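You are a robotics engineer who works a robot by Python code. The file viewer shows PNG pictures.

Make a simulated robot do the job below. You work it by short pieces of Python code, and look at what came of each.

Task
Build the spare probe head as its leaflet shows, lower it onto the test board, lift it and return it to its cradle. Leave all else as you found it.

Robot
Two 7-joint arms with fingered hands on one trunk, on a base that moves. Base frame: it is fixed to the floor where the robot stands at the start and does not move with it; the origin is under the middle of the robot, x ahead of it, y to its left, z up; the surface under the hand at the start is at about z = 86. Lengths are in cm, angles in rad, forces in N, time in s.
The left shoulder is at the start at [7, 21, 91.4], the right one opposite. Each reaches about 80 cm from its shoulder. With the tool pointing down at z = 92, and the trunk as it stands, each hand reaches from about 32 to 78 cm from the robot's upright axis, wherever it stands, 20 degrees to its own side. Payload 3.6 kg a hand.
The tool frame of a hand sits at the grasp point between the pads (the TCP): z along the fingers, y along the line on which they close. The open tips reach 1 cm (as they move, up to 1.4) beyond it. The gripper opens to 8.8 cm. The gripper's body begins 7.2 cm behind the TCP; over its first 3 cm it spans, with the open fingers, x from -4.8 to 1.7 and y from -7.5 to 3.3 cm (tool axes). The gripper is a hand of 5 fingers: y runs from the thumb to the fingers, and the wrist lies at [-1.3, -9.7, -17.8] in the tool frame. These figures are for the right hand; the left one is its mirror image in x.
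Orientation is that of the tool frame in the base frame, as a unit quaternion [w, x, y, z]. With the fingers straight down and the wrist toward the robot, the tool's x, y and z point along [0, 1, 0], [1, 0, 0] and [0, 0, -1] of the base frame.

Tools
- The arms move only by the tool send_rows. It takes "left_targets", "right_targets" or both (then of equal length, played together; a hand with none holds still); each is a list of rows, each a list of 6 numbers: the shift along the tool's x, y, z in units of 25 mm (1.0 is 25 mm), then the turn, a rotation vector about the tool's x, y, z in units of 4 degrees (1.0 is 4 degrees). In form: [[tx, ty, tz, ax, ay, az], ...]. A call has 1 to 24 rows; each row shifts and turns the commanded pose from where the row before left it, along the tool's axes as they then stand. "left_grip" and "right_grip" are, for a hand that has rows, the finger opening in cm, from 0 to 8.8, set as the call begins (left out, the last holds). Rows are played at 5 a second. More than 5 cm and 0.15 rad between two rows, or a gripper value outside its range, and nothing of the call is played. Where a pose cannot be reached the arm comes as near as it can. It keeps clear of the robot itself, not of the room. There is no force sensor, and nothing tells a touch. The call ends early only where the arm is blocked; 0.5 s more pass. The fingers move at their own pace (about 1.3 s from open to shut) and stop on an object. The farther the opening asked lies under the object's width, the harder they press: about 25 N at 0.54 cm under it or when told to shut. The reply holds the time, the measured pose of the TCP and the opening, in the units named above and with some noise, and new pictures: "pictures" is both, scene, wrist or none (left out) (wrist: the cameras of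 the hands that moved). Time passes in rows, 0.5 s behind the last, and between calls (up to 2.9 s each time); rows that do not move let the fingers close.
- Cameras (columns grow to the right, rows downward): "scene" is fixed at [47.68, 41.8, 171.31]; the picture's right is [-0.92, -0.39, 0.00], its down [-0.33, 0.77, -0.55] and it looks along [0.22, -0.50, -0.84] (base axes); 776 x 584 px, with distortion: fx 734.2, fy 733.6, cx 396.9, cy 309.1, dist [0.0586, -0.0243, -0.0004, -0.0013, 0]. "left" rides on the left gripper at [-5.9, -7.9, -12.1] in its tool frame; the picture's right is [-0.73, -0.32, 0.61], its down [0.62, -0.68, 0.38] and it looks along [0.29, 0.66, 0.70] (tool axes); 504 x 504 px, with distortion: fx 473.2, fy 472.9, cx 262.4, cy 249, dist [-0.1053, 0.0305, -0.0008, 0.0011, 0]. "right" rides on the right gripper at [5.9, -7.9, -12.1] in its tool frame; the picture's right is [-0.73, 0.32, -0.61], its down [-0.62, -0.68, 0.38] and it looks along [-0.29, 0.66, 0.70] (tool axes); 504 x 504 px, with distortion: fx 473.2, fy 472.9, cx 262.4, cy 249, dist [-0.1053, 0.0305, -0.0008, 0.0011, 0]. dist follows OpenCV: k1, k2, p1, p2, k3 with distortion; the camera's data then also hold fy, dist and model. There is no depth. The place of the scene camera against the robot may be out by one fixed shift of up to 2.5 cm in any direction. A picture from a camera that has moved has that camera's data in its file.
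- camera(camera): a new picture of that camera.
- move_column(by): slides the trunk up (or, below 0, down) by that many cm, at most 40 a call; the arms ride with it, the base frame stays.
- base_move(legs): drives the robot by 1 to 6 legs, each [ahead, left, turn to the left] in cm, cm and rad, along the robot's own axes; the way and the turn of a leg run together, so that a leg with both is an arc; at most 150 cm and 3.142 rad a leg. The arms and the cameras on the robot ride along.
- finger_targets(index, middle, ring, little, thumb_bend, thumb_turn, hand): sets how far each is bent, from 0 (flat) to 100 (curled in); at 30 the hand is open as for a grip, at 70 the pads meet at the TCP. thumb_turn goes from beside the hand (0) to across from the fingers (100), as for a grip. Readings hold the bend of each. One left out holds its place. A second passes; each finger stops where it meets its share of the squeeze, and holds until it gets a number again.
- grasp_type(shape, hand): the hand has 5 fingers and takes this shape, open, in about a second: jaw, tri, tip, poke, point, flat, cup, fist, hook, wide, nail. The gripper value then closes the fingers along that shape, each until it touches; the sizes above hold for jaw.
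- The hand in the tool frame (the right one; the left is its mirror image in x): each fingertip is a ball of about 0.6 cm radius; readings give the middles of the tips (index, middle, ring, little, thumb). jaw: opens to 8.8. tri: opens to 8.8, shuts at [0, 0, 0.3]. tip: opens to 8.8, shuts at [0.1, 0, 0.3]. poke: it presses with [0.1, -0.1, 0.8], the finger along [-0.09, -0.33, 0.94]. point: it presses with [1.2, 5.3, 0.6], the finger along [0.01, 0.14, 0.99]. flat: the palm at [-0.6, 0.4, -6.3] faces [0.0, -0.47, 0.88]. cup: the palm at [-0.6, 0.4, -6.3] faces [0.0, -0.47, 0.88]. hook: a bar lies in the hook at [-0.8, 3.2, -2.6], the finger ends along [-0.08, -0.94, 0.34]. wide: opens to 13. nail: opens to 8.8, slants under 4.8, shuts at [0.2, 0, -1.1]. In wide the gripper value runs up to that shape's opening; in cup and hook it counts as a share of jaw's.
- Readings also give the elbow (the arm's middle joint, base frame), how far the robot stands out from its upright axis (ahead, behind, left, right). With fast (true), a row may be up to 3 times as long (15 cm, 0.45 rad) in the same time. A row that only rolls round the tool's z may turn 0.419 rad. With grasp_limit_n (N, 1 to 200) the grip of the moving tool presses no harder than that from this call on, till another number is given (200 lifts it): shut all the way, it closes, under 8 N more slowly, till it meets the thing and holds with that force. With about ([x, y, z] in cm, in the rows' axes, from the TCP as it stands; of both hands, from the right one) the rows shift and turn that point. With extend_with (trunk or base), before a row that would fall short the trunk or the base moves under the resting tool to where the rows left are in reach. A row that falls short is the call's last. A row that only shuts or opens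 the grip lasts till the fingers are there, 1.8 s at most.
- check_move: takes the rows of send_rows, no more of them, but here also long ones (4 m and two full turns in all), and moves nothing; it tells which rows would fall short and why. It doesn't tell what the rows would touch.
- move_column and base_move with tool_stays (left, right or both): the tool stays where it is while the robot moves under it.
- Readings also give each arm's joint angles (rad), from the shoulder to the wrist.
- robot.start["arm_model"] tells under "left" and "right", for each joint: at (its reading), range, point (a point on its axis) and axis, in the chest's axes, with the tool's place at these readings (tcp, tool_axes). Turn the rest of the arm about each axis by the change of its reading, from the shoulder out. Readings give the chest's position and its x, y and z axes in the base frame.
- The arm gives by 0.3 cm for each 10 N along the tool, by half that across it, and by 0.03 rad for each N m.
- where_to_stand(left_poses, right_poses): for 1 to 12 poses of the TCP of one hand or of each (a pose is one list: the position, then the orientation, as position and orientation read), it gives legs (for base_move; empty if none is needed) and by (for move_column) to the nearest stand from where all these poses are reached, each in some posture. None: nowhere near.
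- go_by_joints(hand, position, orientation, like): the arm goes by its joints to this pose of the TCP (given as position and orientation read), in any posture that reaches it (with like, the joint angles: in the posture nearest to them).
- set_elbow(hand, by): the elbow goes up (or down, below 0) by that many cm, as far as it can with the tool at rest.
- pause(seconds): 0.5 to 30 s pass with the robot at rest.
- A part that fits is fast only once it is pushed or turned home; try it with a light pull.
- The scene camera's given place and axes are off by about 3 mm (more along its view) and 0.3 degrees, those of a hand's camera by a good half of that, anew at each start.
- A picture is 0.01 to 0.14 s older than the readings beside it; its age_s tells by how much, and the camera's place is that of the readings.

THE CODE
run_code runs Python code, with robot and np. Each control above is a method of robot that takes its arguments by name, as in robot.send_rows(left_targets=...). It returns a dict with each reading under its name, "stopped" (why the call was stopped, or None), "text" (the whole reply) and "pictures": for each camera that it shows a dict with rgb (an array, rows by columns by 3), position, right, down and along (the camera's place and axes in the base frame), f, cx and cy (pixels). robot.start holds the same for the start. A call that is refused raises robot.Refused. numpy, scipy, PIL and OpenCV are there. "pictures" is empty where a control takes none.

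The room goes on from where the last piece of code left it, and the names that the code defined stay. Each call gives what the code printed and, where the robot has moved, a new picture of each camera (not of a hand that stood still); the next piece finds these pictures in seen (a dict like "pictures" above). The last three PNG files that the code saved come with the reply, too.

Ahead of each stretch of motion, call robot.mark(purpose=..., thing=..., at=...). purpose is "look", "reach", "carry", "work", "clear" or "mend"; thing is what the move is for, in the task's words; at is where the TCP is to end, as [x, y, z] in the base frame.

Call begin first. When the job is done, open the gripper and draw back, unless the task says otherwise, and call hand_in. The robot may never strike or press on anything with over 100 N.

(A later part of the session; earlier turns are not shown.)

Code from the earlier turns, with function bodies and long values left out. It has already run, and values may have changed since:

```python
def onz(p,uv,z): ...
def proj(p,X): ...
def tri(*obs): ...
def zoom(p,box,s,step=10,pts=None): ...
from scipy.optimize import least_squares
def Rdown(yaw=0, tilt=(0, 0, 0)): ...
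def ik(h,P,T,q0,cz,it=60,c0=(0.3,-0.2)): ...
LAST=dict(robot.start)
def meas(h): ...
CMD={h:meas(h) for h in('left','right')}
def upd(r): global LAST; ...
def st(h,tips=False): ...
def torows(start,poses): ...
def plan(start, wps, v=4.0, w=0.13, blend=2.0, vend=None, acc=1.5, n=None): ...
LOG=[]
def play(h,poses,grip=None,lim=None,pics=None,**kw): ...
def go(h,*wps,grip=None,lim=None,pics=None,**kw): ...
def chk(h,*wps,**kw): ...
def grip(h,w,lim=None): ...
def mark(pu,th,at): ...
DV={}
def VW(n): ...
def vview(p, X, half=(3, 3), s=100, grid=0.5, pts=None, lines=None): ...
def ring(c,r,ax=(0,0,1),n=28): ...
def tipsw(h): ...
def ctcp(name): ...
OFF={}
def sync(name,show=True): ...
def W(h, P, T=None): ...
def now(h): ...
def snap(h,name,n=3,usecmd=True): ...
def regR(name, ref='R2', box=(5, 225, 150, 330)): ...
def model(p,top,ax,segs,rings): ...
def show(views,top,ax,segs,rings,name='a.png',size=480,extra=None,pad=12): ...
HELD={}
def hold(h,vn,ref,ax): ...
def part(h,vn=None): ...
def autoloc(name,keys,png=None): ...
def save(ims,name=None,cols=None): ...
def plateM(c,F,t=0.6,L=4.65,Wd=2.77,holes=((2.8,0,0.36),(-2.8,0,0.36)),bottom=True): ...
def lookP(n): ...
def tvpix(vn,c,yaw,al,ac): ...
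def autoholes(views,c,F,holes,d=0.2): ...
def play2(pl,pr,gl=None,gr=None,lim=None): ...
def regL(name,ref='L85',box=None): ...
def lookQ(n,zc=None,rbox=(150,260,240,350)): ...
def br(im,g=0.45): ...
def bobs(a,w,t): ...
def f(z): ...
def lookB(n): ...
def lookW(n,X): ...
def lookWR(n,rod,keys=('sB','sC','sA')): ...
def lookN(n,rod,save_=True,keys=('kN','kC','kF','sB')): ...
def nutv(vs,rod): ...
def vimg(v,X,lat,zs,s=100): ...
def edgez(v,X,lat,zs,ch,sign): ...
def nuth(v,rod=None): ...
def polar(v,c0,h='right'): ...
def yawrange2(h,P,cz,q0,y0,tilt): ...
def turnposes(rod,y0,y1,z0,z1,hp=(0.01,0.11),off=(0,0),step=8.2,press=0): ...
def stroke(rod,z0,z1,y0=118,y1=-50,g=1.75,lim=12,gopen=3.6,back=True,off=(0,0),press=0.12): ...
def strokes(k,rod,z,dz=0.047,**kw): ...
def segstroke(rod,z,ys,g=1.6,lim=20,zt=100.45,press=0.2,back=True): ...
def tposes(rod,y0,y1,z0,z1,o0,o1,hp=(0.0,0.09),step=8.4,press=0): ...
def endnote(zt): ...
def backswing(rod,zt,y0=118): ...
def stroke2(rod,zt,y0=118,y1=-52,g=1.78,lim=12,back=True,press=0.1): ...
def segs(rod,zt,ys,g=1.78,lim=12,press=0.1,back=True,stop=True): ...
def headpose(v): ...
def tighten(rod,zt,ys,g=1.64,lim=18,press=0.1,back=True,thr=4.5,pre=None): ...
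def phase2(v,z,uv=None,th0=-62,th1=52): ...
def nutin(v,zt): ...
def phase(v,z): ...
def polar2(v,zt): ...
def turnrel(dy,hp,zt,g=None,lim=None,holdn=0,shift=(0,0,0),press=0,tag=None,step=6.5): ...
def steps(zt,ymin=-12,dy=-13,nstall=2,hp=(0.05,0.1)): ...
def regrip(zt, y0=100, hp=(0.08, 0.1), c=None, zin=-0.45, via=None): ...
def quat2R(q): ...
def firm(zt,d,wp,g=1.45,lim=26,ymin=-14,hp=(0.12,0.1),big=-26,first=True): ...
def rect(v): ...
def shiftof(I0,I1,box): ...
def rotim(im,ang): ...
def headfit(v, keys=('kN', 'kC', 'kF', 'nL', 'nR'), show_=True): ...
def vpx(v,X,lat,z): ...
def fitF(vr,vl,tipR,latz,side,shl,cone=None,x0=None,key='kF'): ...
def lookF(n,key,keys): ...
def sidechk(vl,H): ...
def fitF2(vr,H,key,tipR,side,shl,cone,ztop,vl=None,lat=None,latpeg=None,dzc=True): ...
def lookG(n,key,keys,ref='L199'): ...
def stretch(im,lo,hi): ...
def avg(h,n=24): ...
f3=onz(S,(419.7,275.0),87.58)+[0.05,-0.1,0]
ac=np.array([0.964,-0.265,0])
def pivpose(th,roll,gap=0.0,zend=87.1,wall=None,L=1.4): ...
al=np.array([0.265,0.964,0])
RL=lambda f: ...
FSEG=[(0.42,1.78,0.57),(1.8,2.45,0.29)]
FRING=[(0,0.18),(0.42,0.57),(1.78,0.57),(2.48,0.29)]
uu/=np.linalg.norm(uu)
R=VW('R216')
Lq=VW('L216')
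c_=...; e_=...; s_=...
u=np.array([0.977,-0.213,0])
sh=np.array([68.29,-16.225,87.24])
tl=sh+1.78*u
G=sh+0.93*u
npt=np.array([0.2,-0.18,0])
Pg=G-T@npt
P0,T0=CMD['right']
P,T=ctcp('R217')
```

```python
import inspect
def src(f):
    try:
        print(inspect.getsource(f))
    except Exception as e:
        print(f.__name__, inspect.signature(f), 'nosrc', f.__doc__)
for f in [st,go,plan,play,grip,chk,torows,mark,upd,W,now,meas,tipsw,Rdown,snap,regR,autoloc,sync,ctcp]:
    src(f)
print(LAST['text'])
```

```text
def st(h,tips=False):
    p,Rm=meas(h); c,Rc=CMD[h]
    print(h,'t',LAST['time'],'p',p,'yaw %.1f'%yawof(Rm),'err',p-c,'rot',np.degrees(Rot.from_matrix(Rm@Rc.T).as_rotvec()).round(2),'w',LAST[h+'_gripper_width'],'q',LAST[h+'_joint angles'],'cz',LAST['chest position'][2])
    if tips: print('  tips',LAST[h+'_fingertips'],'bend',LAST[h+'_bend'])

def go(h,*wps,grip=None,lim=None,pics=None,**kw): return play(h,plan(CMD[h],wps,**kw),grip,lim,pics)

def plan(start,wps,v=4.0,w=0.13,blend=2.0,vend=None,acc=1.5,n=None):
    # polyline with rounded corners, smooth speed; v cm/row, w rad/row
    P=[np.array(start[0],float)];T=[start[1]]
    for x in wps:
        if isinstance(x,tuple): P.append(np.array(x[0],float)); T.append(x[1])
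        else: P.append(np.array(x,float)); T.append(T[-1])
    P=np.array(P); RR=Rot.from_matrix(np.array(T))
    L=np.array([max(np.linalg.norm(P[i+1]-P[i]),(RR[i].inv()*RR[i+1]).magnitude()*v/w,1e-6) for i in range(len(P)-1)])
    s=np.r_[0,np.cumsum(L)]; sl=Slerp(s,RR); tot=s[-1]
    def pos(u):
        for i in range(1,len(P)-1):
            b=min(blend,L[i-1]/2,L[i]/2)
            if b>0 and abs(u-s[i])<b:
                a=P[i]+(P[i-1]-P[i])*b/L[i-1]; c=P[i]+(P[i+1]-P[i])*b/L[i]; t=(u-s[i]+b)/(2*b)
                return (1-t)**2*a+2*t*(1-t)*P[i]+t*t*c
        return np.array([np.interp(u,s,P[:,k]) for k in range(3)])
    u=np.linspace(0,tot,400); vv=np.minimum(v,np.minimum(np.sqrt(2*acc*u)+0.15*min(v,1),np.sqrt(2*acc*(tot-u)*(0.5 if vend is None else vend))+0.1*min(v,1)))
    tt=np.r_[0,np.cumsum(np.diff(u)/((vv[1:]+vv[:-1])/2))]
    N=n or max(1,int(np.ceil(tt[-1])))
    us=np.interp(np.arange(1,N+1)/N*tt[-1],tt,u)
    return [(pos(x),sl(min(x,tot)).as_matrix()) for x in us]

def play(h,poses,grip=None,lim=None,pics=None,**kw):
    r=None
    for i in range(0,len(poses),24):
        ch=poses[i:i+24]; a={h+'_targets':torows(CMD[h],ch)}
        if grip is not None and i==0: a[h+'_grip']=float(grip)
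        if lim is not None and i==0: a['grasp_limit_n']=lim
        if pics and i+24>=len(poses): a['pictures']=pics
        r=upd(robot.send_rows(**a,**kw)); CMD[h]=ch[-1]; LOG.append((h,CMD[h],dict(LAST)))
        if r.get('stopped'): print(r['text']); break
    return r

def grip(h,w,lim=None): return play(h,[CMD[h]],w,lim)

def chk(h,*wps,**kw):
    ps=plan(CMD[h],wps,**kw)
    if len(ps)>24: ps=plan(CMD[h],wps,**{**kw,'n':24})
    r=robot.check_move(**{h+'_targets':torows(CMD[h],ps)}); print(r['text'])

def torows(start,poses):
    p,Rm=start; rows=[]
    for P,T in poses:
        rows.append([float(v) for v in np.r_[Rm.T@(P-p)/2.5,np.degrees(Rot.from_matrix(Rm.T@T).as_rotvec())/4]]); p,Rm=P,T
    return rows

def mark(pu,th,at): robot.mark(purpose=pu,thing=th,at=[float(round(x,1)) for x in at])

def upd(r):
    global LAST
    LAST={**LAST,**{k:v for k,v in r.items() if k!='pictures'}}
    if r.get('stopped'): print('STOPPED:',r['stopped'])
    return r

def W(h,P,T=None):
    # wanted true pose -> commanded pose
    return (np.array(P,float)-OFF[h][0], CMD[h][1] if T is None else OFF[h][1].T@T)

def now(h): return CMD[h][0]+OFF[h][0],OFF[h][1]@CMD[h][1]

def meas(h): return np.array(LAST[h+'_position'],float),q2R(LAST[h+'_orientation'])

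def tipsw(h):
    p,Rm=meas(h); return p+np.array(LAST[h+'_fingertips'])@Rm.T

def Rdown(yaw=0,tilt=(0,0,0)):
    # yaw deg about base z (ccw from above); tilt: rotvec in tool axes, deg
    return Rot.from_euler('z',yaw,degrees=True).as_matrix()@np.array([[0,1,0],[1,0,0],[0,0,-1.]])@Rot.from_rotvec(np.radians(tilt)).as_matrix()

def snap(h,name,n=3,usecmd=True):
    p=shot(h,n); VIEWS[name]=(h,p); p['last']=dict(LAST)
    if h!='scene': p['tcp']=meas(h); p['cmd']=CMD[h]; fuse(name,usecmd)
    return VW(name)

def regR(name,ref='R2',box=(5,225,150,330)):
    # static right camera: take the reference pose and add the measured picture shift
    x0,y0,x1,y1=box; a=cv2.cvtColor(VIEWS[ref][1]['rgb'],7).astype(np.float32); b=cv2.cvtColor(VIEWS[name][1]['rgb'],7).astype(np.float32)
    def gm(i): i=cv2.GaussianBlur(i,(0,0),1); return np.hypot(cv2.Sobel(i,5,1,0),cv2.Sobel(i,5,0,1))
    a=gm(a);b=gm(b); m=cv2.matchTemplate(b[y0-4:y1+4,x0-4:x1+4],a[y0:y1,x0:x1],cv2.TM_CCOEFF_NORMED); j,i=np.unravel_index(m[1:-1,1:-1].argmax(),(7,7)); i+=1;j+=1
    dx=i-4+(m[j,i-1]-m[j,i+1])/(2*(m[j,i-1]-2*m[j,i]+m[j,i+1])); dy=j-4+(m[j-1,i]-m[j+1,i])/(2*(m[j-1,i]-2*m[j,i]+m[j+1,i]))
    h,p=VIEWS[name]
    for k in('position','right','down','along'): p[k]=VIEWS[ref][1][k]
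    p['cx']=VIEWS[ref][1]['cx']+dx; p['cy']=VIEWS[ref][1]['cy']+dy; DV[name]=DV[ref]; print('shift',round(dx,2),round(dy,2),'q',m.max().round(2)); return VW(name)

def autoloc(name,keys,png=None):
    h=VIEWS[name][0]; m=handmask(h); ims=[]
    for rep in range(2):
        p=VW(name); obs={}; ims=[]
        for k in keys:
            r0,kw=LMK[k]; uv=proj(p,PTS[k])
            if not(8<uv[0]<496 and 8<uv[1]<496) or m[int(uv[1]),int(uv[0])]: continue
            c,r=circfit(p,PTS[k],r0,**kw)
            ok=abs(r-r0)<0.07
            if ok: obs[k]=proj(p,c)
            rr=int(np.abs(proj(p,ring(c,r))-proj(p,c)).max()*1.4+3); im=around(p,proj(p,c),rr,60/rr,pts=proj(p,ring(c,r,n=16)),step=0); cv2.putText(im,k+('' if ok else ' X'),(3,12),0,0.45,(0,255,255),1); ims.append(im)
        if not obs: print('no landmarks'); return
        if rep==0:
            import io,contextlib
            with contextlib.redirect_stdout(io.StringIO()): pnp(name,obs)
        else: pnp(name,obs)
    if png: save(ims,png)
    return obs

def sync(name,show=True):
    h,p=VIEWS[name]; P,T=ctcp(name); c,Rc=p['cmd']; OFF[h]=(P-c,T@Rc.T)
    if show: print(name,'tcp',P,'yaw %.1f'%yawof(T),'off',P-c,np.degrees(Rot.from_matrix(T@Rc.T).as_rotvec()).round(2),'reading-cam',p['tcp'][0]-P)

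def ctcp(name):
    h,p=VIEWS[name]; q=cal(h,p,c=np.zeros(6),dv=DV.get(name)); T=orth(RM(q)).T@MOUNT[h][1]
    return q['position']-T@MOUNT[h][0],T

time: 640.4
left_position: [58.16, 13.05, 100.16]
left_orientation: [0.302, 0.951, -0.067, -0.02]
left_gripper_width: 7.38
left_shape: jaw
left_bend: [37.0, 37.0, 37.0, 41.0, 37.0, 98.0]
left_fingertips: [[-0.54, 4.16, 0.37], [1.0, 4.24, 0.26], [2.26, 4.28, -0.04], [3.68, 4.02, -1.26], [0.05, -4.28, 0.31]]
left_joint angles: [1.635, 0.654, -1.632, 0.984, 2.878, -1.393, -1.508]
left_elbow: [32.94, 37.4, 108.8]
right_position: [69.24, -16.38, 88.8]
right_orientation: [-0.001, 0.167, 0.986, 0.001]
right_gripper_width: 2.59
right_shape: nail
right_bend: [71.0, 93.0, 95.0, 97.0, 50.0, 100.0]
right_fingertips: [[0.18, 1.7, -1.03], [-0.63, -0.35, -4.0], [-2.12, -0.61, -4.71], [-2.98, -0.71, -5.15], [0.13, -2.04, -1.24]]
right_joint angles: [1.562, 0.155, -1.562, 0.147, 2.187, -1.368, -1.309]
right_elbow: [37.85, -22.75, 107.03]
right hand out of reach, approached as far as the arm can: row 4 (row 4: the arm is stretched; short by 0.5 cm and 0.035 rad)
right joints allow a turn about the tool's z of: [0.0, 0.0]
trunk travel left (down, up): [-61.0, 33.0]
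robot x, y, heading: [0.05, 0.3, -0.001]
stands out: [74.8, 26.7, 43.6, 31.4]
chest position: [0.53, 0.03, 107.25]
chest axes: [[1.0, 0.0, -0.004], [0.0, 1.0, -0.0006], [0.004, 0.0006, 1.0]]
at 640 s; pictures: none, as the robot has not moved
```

```python
CMD['right']=meas('right'); OFF['right']=(np.zeros(3),np.eye(3))
q0=np.array(LAST['right_joint angles']); cz=107.25
G=np.array([69.2,-16.42,87.24]); gpn=np.array([0.17,-0.17,-1.05])
for roll in (0,5,10,15,20,30):
    T=Rdown(77.7,(0,-roll,0)); q,ok=ik('right',G-T@gpn,T,q0,cz,200,c0=(0.53,0.03)); print(roll,ok,q.round(2))
print('kN')
for yaw in (30,50,74.5,90,110):
    q=q0.copy()
    out=[]
    for roll in (10,30,45,60,75,90,100,105):
        T=Rdown(yaw,(0,-roll,0)); q,ok=ik('right',np.array([48.91,0.48,100.4])-T@gpn,T,q,cz,300,c0=(0.53,0.03)); out.append((roll,ok))
        if roll in(45,90,100): print('   ',yaw,roll,ok,q.round(2))
snap('right','R218',10); snap('scene','S218',4)
save([br(zoom(VW('R218'),(150,230,370,450),4,20),0.6),zoom(VW('S218'),(0,0,776,584),1,0)])
```

```text
0 False [ 1.51  0.15 -1.52  0.15  2.18 -1.4  -1.44]
5 True [ 1.51  0.16 -1.55  0.16  2.19 -1.33 -1.48]
10 False [ 1.51  0.1  -1.37  0.04  2.01 -1.33 -1.57]
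15 False [ 1.52  0.1  -1.86  0.04  2.51 -1.28 -1.63]
20 False [ 1.52  0.09 -2.2   0.04  2.85 -1.24 -1.68]
30 False [ 1.51  0.09 -2.18  0.04  2.85 -1.17 -1.79]
kN
    30 45 False [ 1.83 -0.39 -2.56  0.04  2.4  -1.4  -0.34]
    30 90 False [ 1.81 -0.39 -2.56  0.04  1.99 -1.4  -0.48]
    30 100 False [ 1.77 -0.39 -2.56  0.04  1.8  -1.4  -0.45]
    50 45 False [ 1.86 -0.39 -2.56  0.04  2.59 -1.4  -0.67]
    50 90 False [ 1.91 -0.39 -2.56  0.04  2.34 -1.4  -0.87]
    50 100 False [ 1.92 -0.39 -2.56  0.04  2.29 -1.4  -0.91]
    74.5 45 False [ 1.86 -0.39 -2.48  0.04  2.75 -1.4  -1.1 ]
    74.5 90 False [ 1.89 -0.39 -1.5   0.04  1.57 -1.29 -1.26]
    74.5 100 False [ 1.89 -0.39 -1.52  0.04  1.57 -1.21 -1.34]
    90 45 False [ 1.82 -0.36 -2.38  0.04  2.85 -1.4  -1.42]
    90 90 False [ 1.49 -0.05 -1.37  0.04  2.85 -1.4  -2.99]
    90 100 False [ 1.51 -0.06 -1.36  0.04  2.85 -1.4  -2.99]
    110 45 False [ 1.74 -0.28 -2.1   0.04  2.85 -1.4  -1.86]
    110 90 False [ 1.49 -0.1  -1.37  0.04  2.85 -1.4  -2.99]
    110 100 False [ 1.5  -0.1  -1.33  0.04  2.85 -1.4  -2.99]
at 640 s; pictures: p0302.png
```

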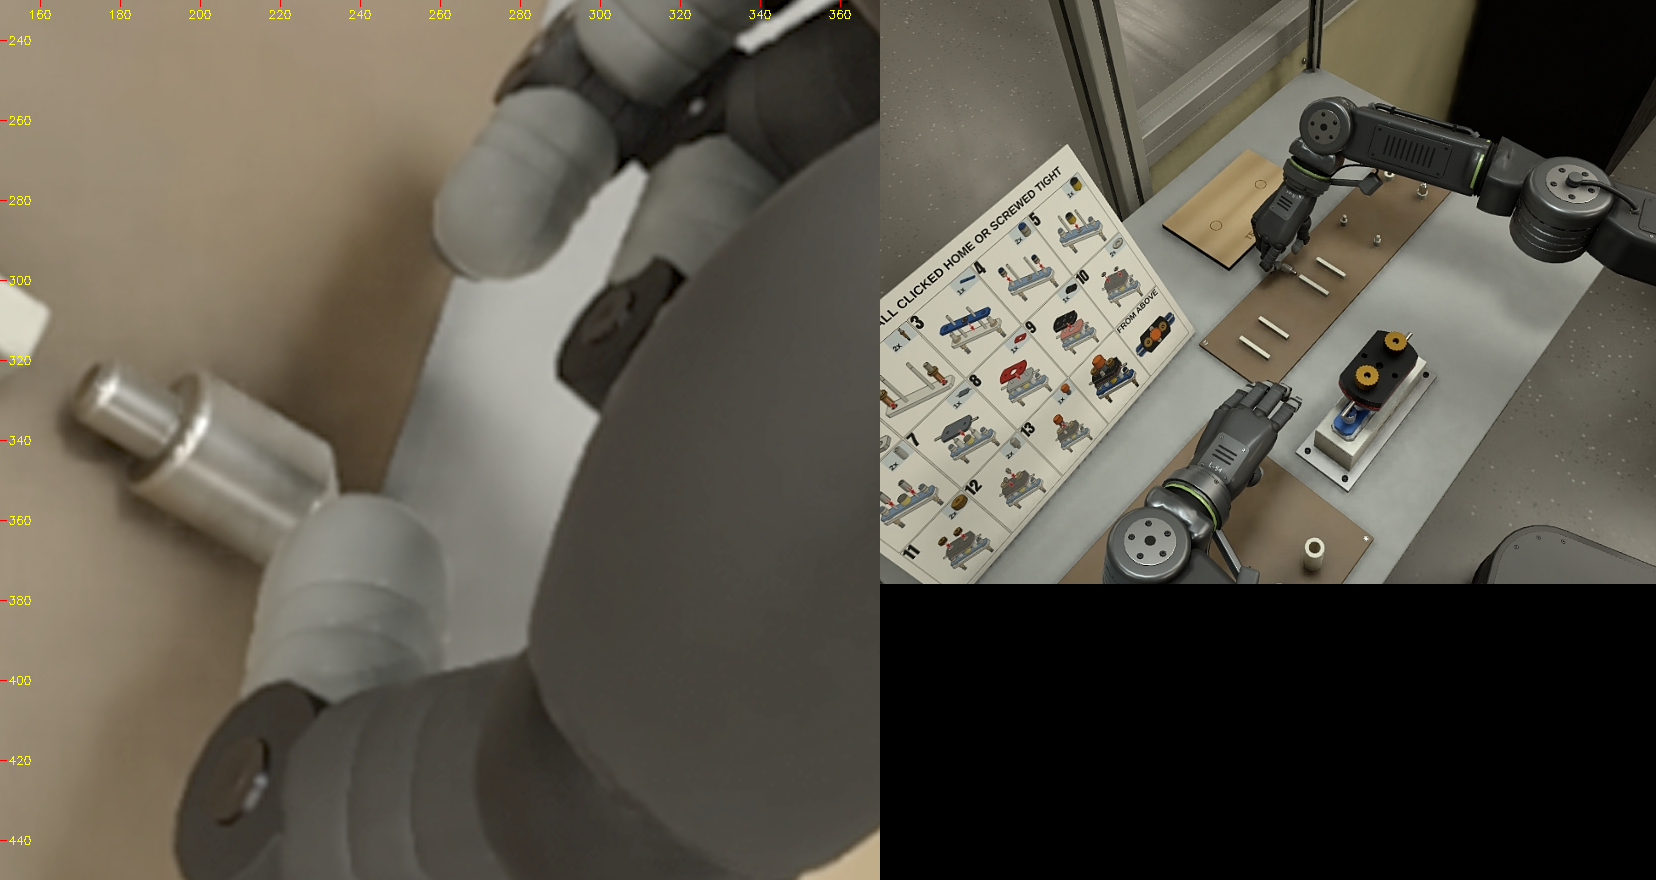

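```python
print([ (l[1][0].round(1), l[2]['right_joint angles']) for l in LOG[-14:] if l[0]=='right'])
qs=np.array([1.3,0.3,-1.4,0.9,2.1,-1.2,-1.3])
for roll in (0,5,10,15,20,30):
    T=Rdown(77.7,(0,-roll,0)); q,ok=ik('right',G-T@gpn,T,qs,cz,300,c0=(0.53,0.03)); print(roll,ok,q.round(2))
for roll in (8,12):
    T=Rdown(77.7,(0,-roll,0)); chk('right',(G-T@gpn+[0,0,1.5],T),(G-T@gpn,T),v=1.0)
```

```text
[(array([ 53. ,  -0.6, 100. ]), [2.344, 0.059, -2.162, 1.607, 1.747, -1.333, 1.843]), (array([52.8, -0.7, 99.7]), [2.347, 0.066, -2.162, 1.625, 1.74, -1.33, 1.857]), (array([52.7, -0.7, 99.3]), [2.344, 0.063, -2.162, 1.628, 1.735, -1.33, 1.868]), (array([52.7, -0.7, 98.8]), [2.337, 0.061, -2.164, 1.632, 1.728, -1.326, 1.874]), (array([52.7, -0.7, 99.6]), [2.34, 0.07, -2.157, 1.634, 1.733, -1.333, 1.864]), (array([ 52.2,  -0.6, 102.4]), [2.424, 0.045, -2.183, 1.611, 1.827, -1.319, 1.808]), (array([57.7, -0.3, 88.6]), [1.637, 0.405, -1.702, 1.257, 2.098, -0.986, -0.628]), (array([57.5,  0.2, 87. ]), [1.634, 0.421, -1.737, 1.335, 2.014, -0.887, -0.562]), (array([57.6,  0.1, 86.9]), [1.632, 0.421, -1.737, 1.332, 2.016, -0.888, -0.565]), (array([58.5, -0.2, 89.3]), [1.655, 0.407, -1.702, 1.285, 2.035, -0.948, -0.579]), (array([ 68.5, -16.2,  88.2]), [1.651, 0.749, -1.843, 1.482, 1.431, -0.431, -0.712]), (array([ 67.4, -16.1,  88.4]), [1.634, 0.674, -1.74, 1.271, 1.899, -0.735, -0.998]), (array([ 69.3, -16.3,  89. ]), [1.59, 0.414, -1.641, 0.691, 2.128, -1.112, -0.927]), (array([ 69.6, -16.1,  86.4]), [1.562, 0.155, -1.562, 0.147, 2.187, -1.368, -1.309])]
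0 False [ 1.5   0.25 -1.51  0.35  2.14 -1.33 -1.35]
5 True [ 1.5   0.19 -1.41  0.23  2.03 -1.32 -1.44]
10 True [ 1.47  0.38 -1.43  0.63  1.98 -1.16 -1.29]
15 True [ 1.46  0.47 -1.44  0.82  1.93 -1.04 -1.24]
20 True [ 1.45  0.53 -1.46  0.95  1.87 -0.94 -1.2 ]
30 True [ 1.44  0.63 -1.5   1.16  1.73 -0.75 -1.12]
every row is in reach
right fingertips at the last pose, as now bent (base frame): [[69.3, -14.5, 87.4], [69.3, -16.6, 90.4], [70.5, -17.1, 91.2], [71.3, -17.4, 91.9], [68.5, -18.2, 87.5]]
every row is in reach
right fingertips at the last pose, as now bent (base frame): [[69.2, -14.5, 87.3], [69.1, -16.5, 90.4], [70.2, -17.1, 91.3], [70.9, -17.4, 92.0], [68.5, -18.2, 87.5]]
at 640 s; pictures: scene
```

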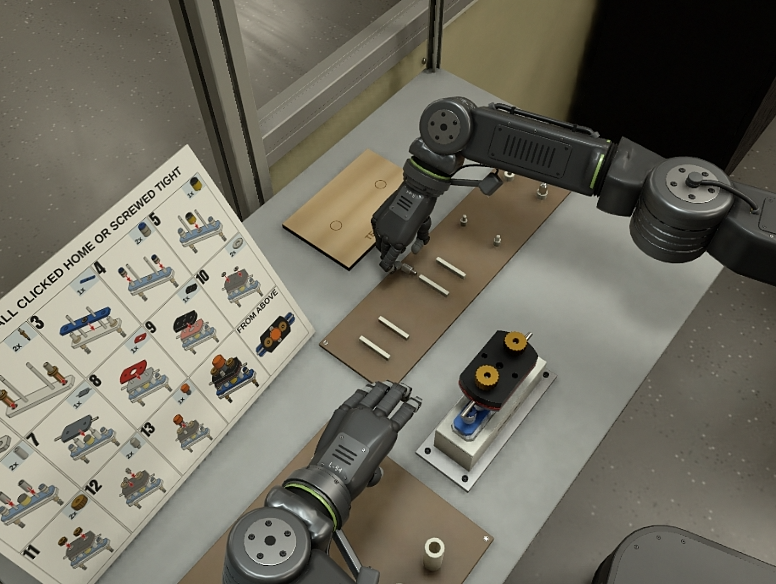

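```python
p=VW('R218'); print(DV.get('R218'), DV.get('R216'),DV.get('R215'), DV['R191'])
u=np.array([0.977,-0.213,0]); sh=np.array([68.29,-16.225,87.24]); tip0=sh+1.78*u
def fitlying(vn,side,shl,pegend,zc=87.24,x0=None):
    p=VW(vn)
    def dist(Q,uv): return np.min(np.linalg.norm(proj(p,Q)-uv,axis=1))
    def f(x):
        a=np.array([np.cos(x[2]),np.sin(x[2]),0]); t=np.r_[x[:2],zc]+1.78*a
        ts=np.linspace(0.2,2.0,300); c=t-ts[:,None]*a; e=np.cross(a,c-p['position']); e/=np.linalg.norm(e,axis=1)[:,None]; S=np.r_[c+0.575*e,c-0.575*e]
        r=[dist(S,np.array(q)) for q in side]; Rg=ring(t-1.80*a,0.56,a,n=600); r+=[dist(Rg,np.array(q)) for q in shl]
        Rg=ring(t-2.48*a,0.27,a,n=600); r+=[dist(Rg,np.array(q)) for q in pegend]
        return np.array(r)
    s=least_squares(f,[sh[0],sh[1],-0.21] if x0 is None else x0,x_scale=0.1); print(s.fun.round(1),s.x); a=np.array([np.cos(s.x[2]),np.sin(s.x[2]),0]); return np.r_[s.x[:2],zc]+1.78*a,a
save([br(zoom(p,(160,310,250,385),11,10,pts=proj(p,model(p,tip0,u,FSEG,FRING))),0.7),br(zoom(p,(160,310,250,385),10,10),0.7)])
```

```text
None None None [-0.191  0.125  0.002 -0.    -0.002 -0.002]
at 640 s; pictures: p0303.png
```

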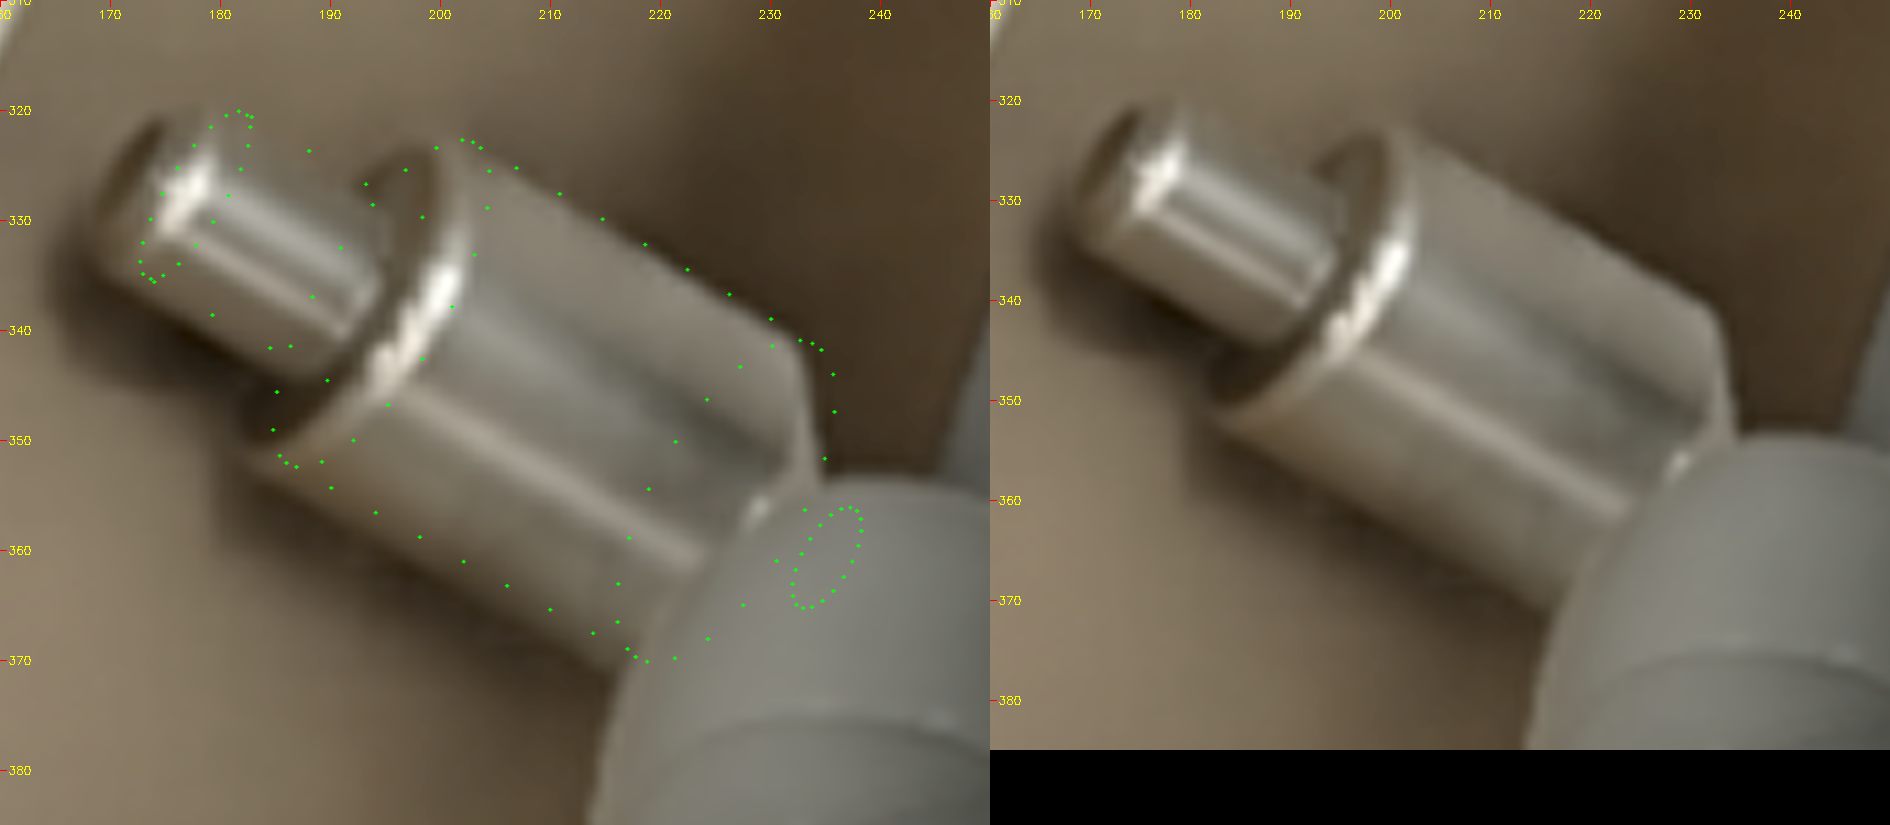

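```python
tip1,u=fitlying('R218',side=[(207,325.3),(228,338.3),(190,356.3),(210,368.2)],shl=[(183,350.5),(200,323)],pegend=[(168.5,331),(171.5,324)])
print(tip1,u)
G=tip1-0.8*u; yw=np.degrees(np.arctan2(u[1],u[0]))+90; T=Rdown(yw,(0,-8,0)); print(G,yw)
Pg=G+[0,0,0.05]-T@np.array([0.15,-0.17,-1.13])
mark('mend','fallen steel fitting',Pg)
go('right',(Pg+[0,0,1.5],T),(Pg,T),v=0.9,w=0.08,blend=0.5); st('right',True); print(tipsw('right')); print([l for l in LAST['text'].split('\n') if 'reach' in l])
snap('right','R219',10); p=VW('R219')
save([br(zoom(p,(180,270,310,400),7,10,pts=proj(p,model(p,tip1,u,FSEG,FRING))),0.6)])
```

```text
[0.8 0.8 0.6 0.8 0.4 0.4 0.3 0.2] [ 68.121 -16.219  -0.236]
[ 69.851 -16.636  87.24 ] [ 0.972 -0.234  0.   ]
[ 69.074 -16.448  87.24 ] 76.45811043633321
right t 642.0 p [ 69.34 -16.39  86.4 ] yaw 76.3 err [-0.071 -0.035  0.208] rot [ 0.05  0.14 -0.15] w 2.5 q [1.517, 0.379, -1.574, 0.623, 2.122, -1.134, -1.278] cz 107.72
  tips [[0.21, 1.85, -1.13], [-0.63, -0.35, -4.0], [-2.12, -0.61, -4.71], [-2.98, -0.71, -5.15], [0.09, -1.92, -1.19]] bend [70.0, 93.0, 95.0, 97.0, 50.0, 100.0]
[[ 69.426 -14.507  87.491]
 [ 69.333 -16.75   90.448]
 [ 70.611 -17.329  91.355]
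 [ 71.356 -17.614  91.908]
 [ 68.641 -18.196  87.566]]
[]
at 642 s; pictures: scene, right, p0304.png
```

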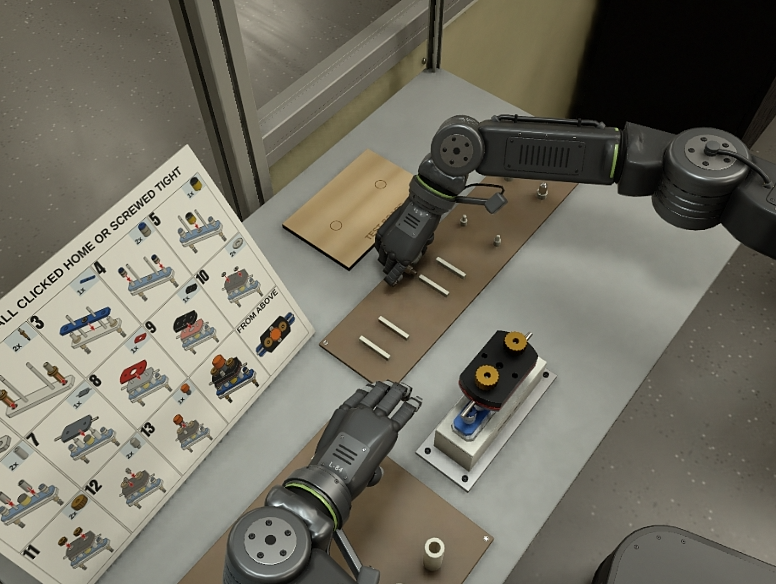

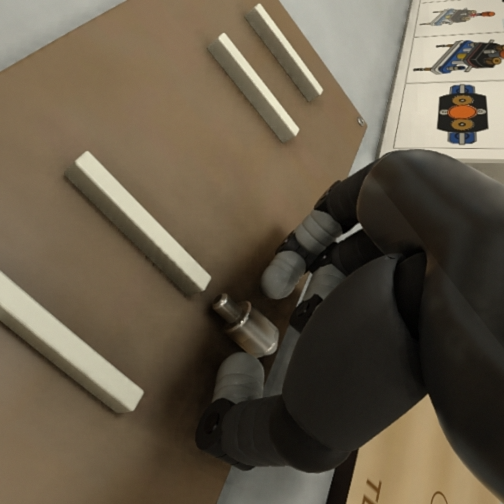

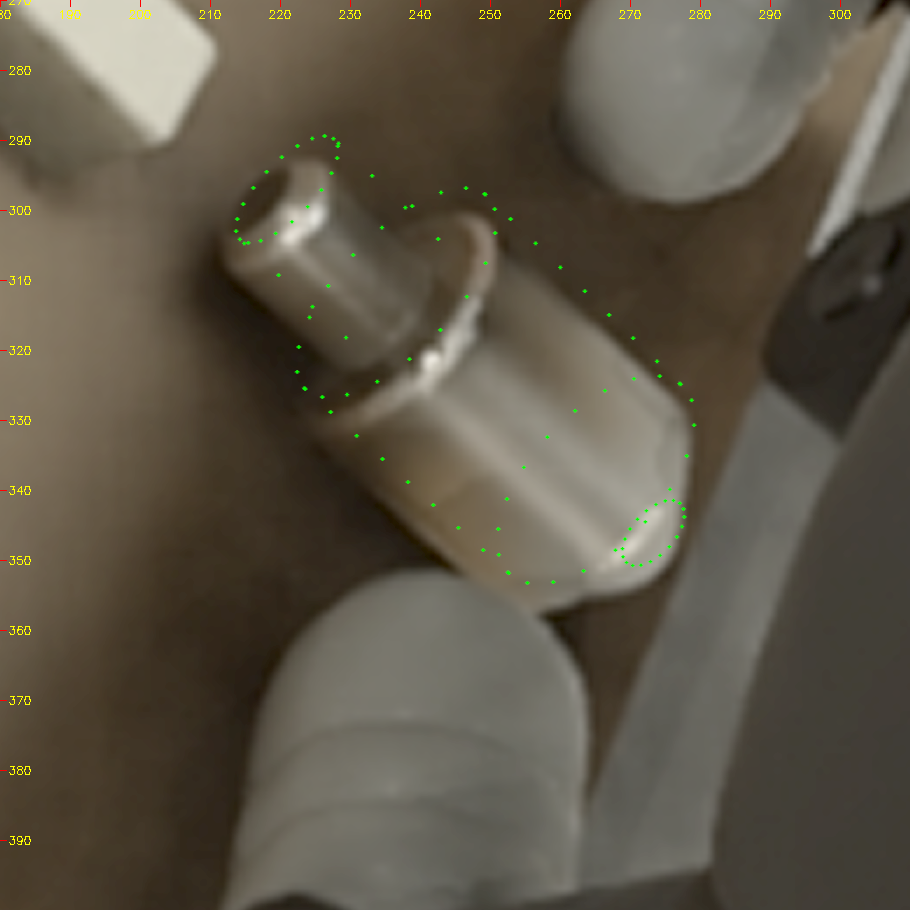

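```python
snap('left','L219',10,usecmd=False); regR('L219',ref='L199',box=(440,340,500,460)); pl=VW('L219')
tw=tipsw('right'); print(proj(pl,G))
save([br(vview(pl,G,(3,2.2),150,0.5),0.5),br(vview(pl,G,(3,2.2),150,0.5,lines=[model(pl,tip1,u,FSEG,FRING),ring(tw[0],0.55,(G-pl['position']),24)]),0.5)])
p=VW('R219')
def ballring(p,c,r=0.55): return ring(c,r,c-p['position'],30)
Pc,Tc=ctcp('R219'); tc=Pc+np.array(LAST['right_fingertips'])@Tc.T
save([br(zoom(p,(190,230,330,400),6,10,pts=proj(p,np.r_[ballring(p,tc[0]),ballring(p,tc[4])])),0.6)])
```

```text
shift -0.85 -0.05 q 0.98
[271.675 368.251]
at 642 s; pictures: p0305.png, p0306.png
```

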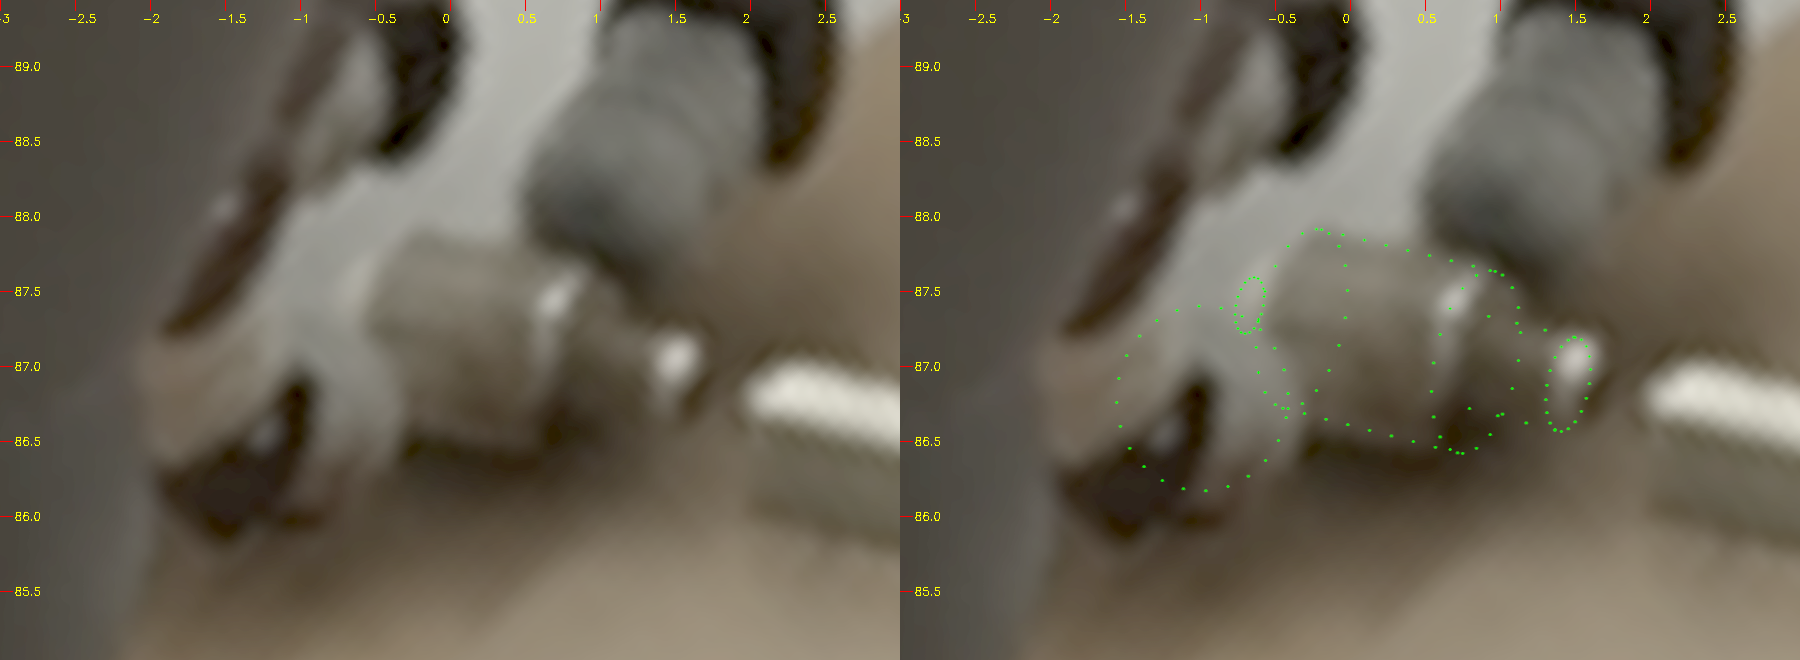

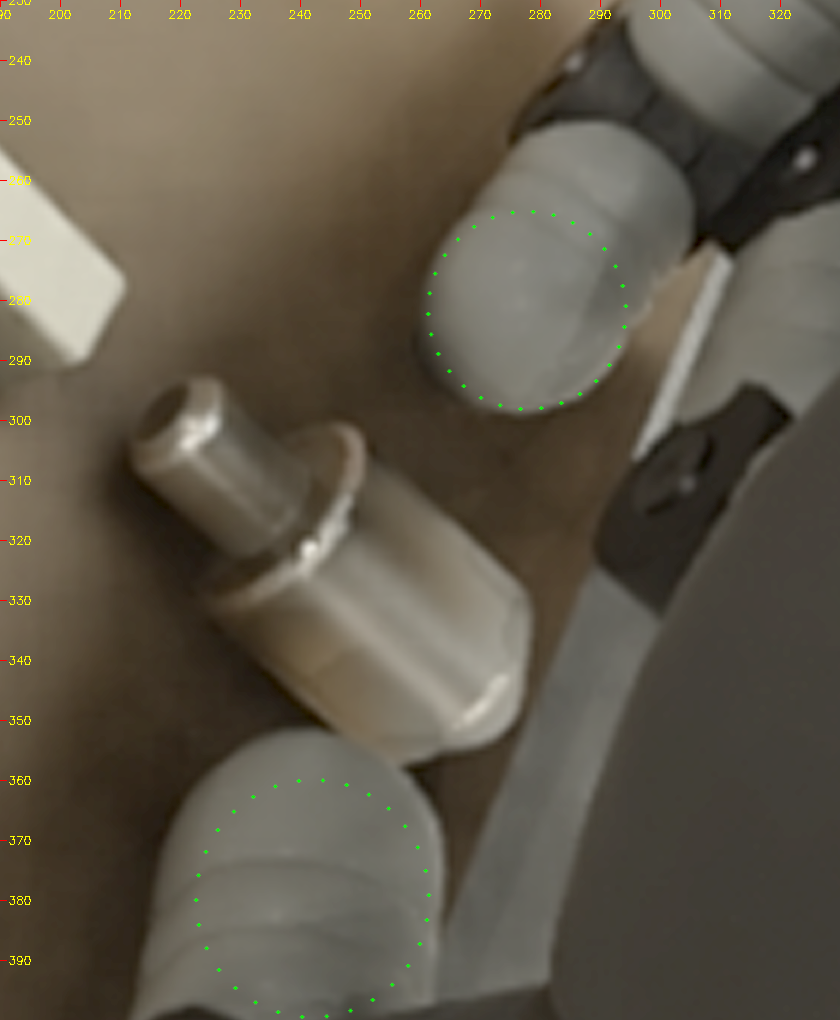

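```python
c,Tc=CMD['right']; go('right',(c+[-0.03,-0.03,-0.18],Tc),v=0.3,n=1); st('right',True)
grip('right',0,5); st('right',True); print(tipsw('right')[[0,4]])
snap('right','R220',10); snap('left','L220',8,usecmd=False); regR('L220',ref='L199',box=(440,340,500,460)); p=VW('R220'); pl=VW('L220')
save([br(zoom(p,(190,250,330,400),6,10),0.6),br(vview(pl,G,(3,2.2),150,0.5),0.5)])
```

```text
right t 642.5 p [ 69.18 -16.48  86.24] yaw 76.3 err [-0.201 -0.095  0.228] rot [ 0.04  0.03 -0.15] w 2.5 q [1.515, 0.386, -1.576, 0.635, 2.119, -1.129, -1.274] cz 107.72
  tips [[0.21, 1.85, -1.13], [-0.63, -0.35, -4.0], [-2.12, -0.61, -4.71], [-2.98, -0.71, -5.15], [0.09, -1.92, -1.19]] bend [70.0, 93.0, 95.0, 97.0, 50.0, 100.0]
right t 643.9 p [ 69.17 -16.49  86.22] yaw 76.3 err [-0.211 -0.105  0.208] rot [ 0.05  0.14 -0.15] w 0.79 q [1.515, 0.386, -1.576, 0.635, 2.119, -1.129, -1.274] cz 107.71
  tips [[0.23, 0.83, -1.03], [-0.66, -0.34, -4.33], [-2.14, -0.6, -4.87], [-3.0, -0.59, -5.39], [0.21, -1.21, -1.21]] bend [74.0, 95.0, 97.0, 98.0, 50.0, 100.0]
[[ 69.008 -15.597  87.209]
 [ 68.521 -17.578  87.39 ]]
shift -0.84 -0.49 q 0.96
at 644 s; pictures: scene, right, p0307.png
```

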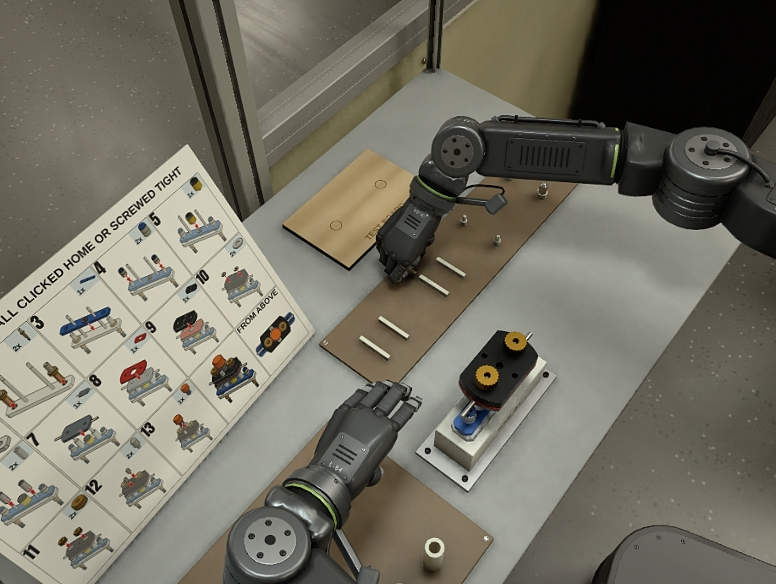

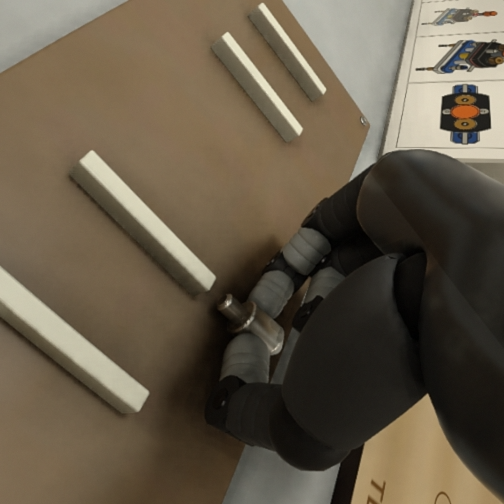

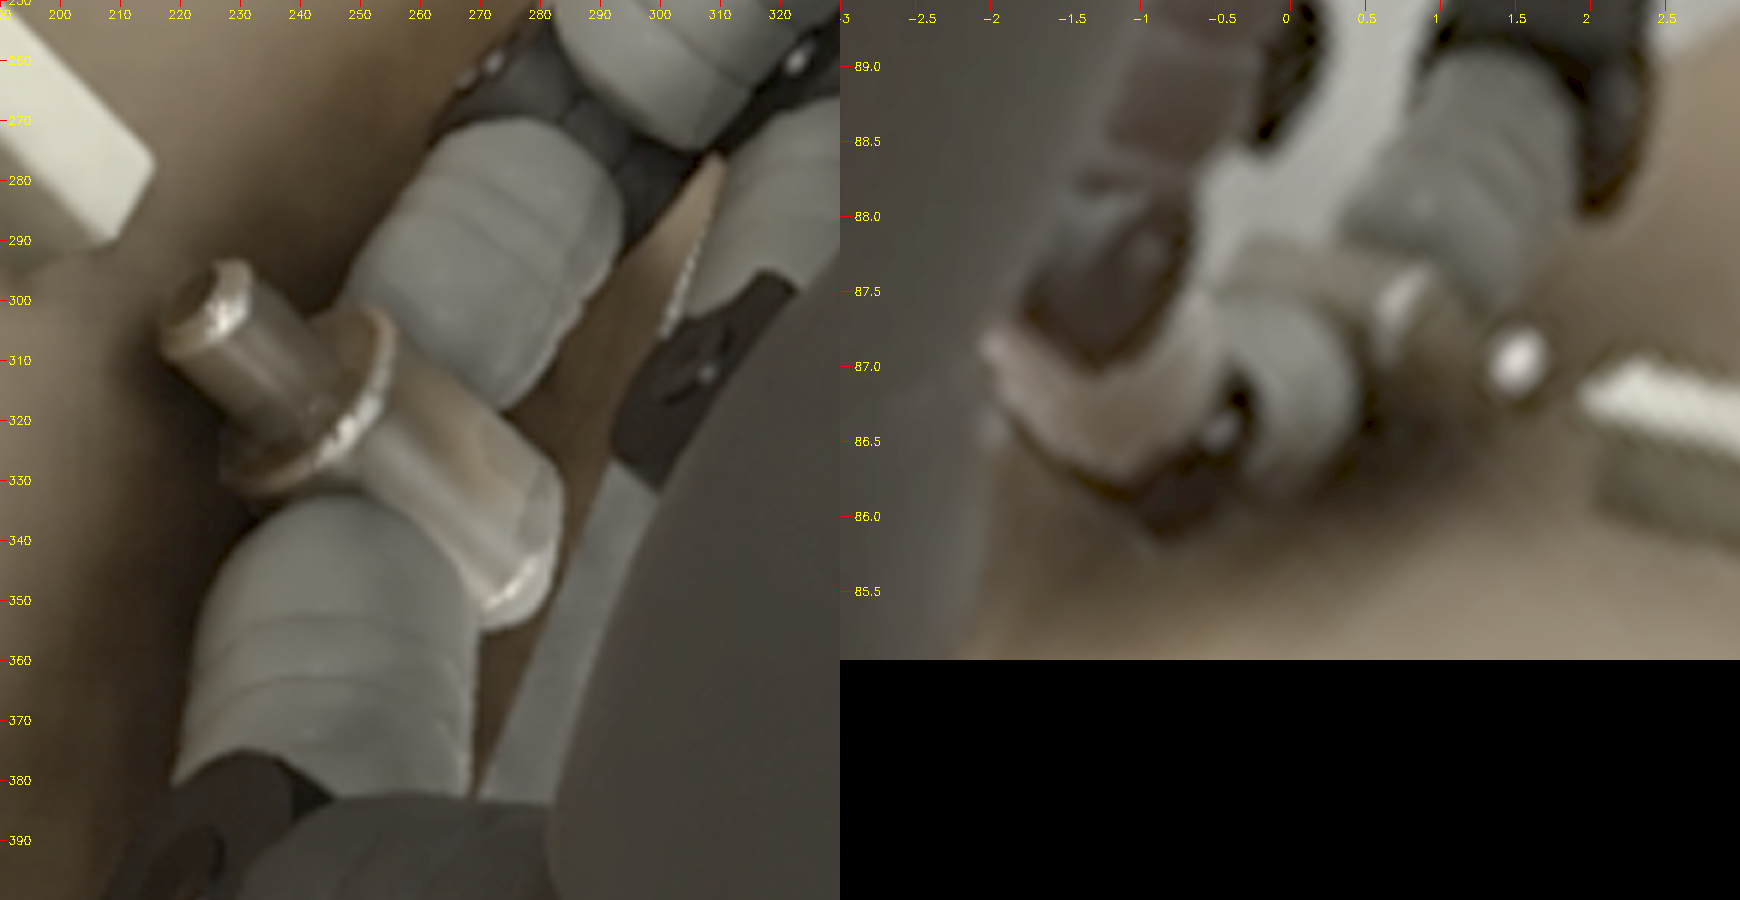

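```python
tipb,ub=fitlying('R220',side=[(260,311),(277,323.5),(221,312),(231,320)][:2],shl=[(228.3,330),(251,302)],pegend=[(217.5,304.5),(221,297)],x0=[68.1,-16.3,-0.23])
hold('right','R220',tipb,ub); sync('R220'); p=VW('R220')
gp=np.array([0.22,-0.19,-1.12]); print('pinch rel',(HELD['right'][0]-gp)@HELD['right'][1], np.cross(HELD['right'][0]-gp,HELD['right'][1]), 'f3',f3)
rl=np.array([onz(p,q,87.37) for q in [(216,277.5),(208.5,290)]]); print(rl, rl.mean(0))
save([br(zoom(p,(190,260,300,370),8,10,pts=proj(p,np.r_[model(p,tipb,ub,FSEG,FRING),rl,rl-[0,0,0.7]])),0.6)])
```

```text
[1.5 0.8 0.7 0.4 1.  0.6] [ 68.043 -16.438  -0.206]
held (array([-0.729, -0.229, -0.992]), array([-0.99 ,  0.032,  0.138]))
R220 tcp [ 69.27  -16.442  86.156] yaw 76.3 off [-0.11  -0.057  0.145] [ 0.01  0.06 -0.11] reading-cam [-0.1   -0.048  0.064]
pinch rel 0.956091708966975 [-0.009  0.005 -0.069] f3 [ 66.73  -15.919  87.58 ]
[[ 66.834 -15.795  87.37 ]
 [ 66.691 -16.288  87.37 ]] [ 66.763 -16.041  87.37 ]
at 644 s; pictures: p0308.png
```

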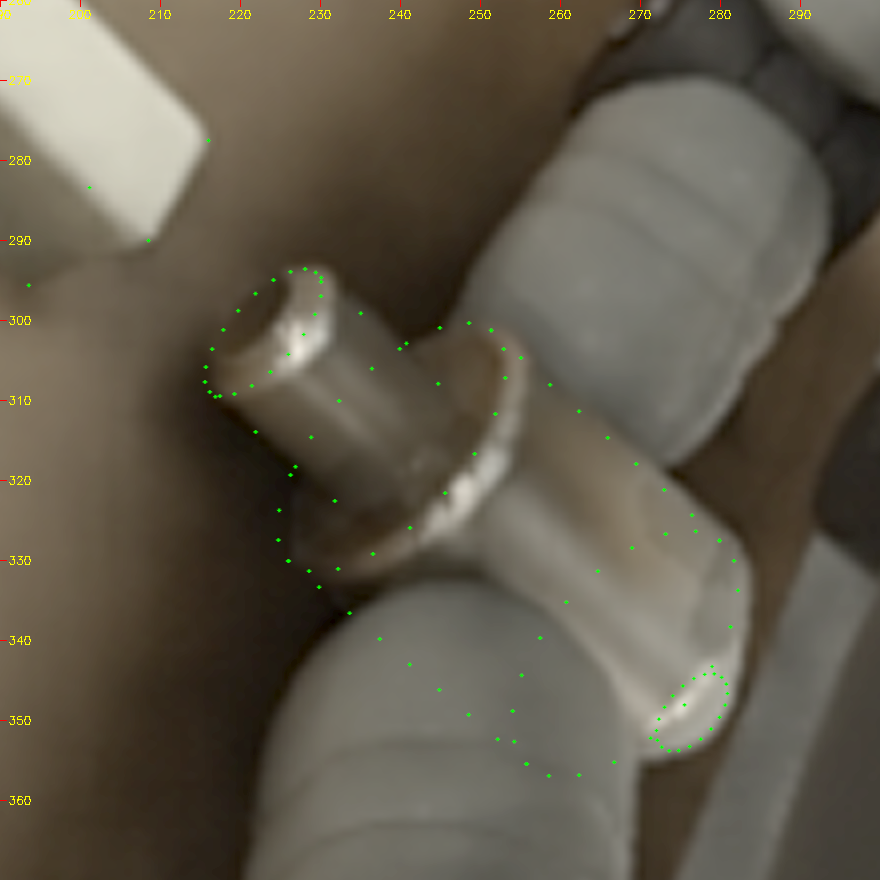

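```python
wall=np.array([66.763,-16.041,87.37]); gp=np.array([0.22,-0.2,-1.1])
def pivp(th,roll,gap=0.0,zend=87.0,L=1.52,lat=0.0):
    t=np.radians(th); g=wall+ac*(L*np.cos(t)+0.29*np.sin(t)+gap)+al*lat; g[2]=zend+L*np.sin(t)
    T=Rdown(74.5,(0,-roll,0)); return W('right',g-T@gp,T)
c,Tc=CMD['right']; tgt=pivp(42,50,0.35,87.15)
mark('mend','fallen steel fitting',tgt[0])
go('right',(c+[0,0,0.8],Tc),pivp(20,28,0.5,87.6),tgt,v=0.8,w=0.1,blend=0.4); st('right',True); print([l for l in LAST['text'].split('\n') if 'reach' in l])
snap('right','R221',10); snap('left','L221',8,usecmd=False); regR('L221',ref='L199',box=(440,340,500,460)); p=VW('R221'); pl=VW('L221')
t,a=part('right','R221'); print(t,a); rl2=np.r_[rl,rl-[0,0,0.68]]
save([br(zoom(p,(190,260,300,370),8,10,pts=proj(p,np.r_[model(p,t,a,FSEG,FRING),rl2])),0.6),br(vview(pl,wall+ac*1+[0,0,0.4],(3,2.2),150,0.5),0.5)])
```

```text
right t 646.3 p [ 69.15 -16.47  87.55] yaw 74.7 err [-0.338  0.027  0.066] rot [-0.1   0.05  0.12] w 0.69 q [1.656, 0.735, -1.923, 1.518, 0.953, -0.337, -0.302] cz 107.2
  tips [[0.32, 0.7, -0.95], [-0.71, -0.23, -4.62], [-2.11, -0.5, -5.23], [-3.17, -0.53, -5.81], [0.21, -1.21, -1.21]] bend [74.0, 99.0, 100.0, 100.0, 50.0, 100.0]
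[]
shift -0.7 -0.14 q 0.98
[ 68.901 -16.639  88.74 ] [ 0.724 -0.164  0.67 ]
at 646 s; pictures: scene, right, p0309.png
```

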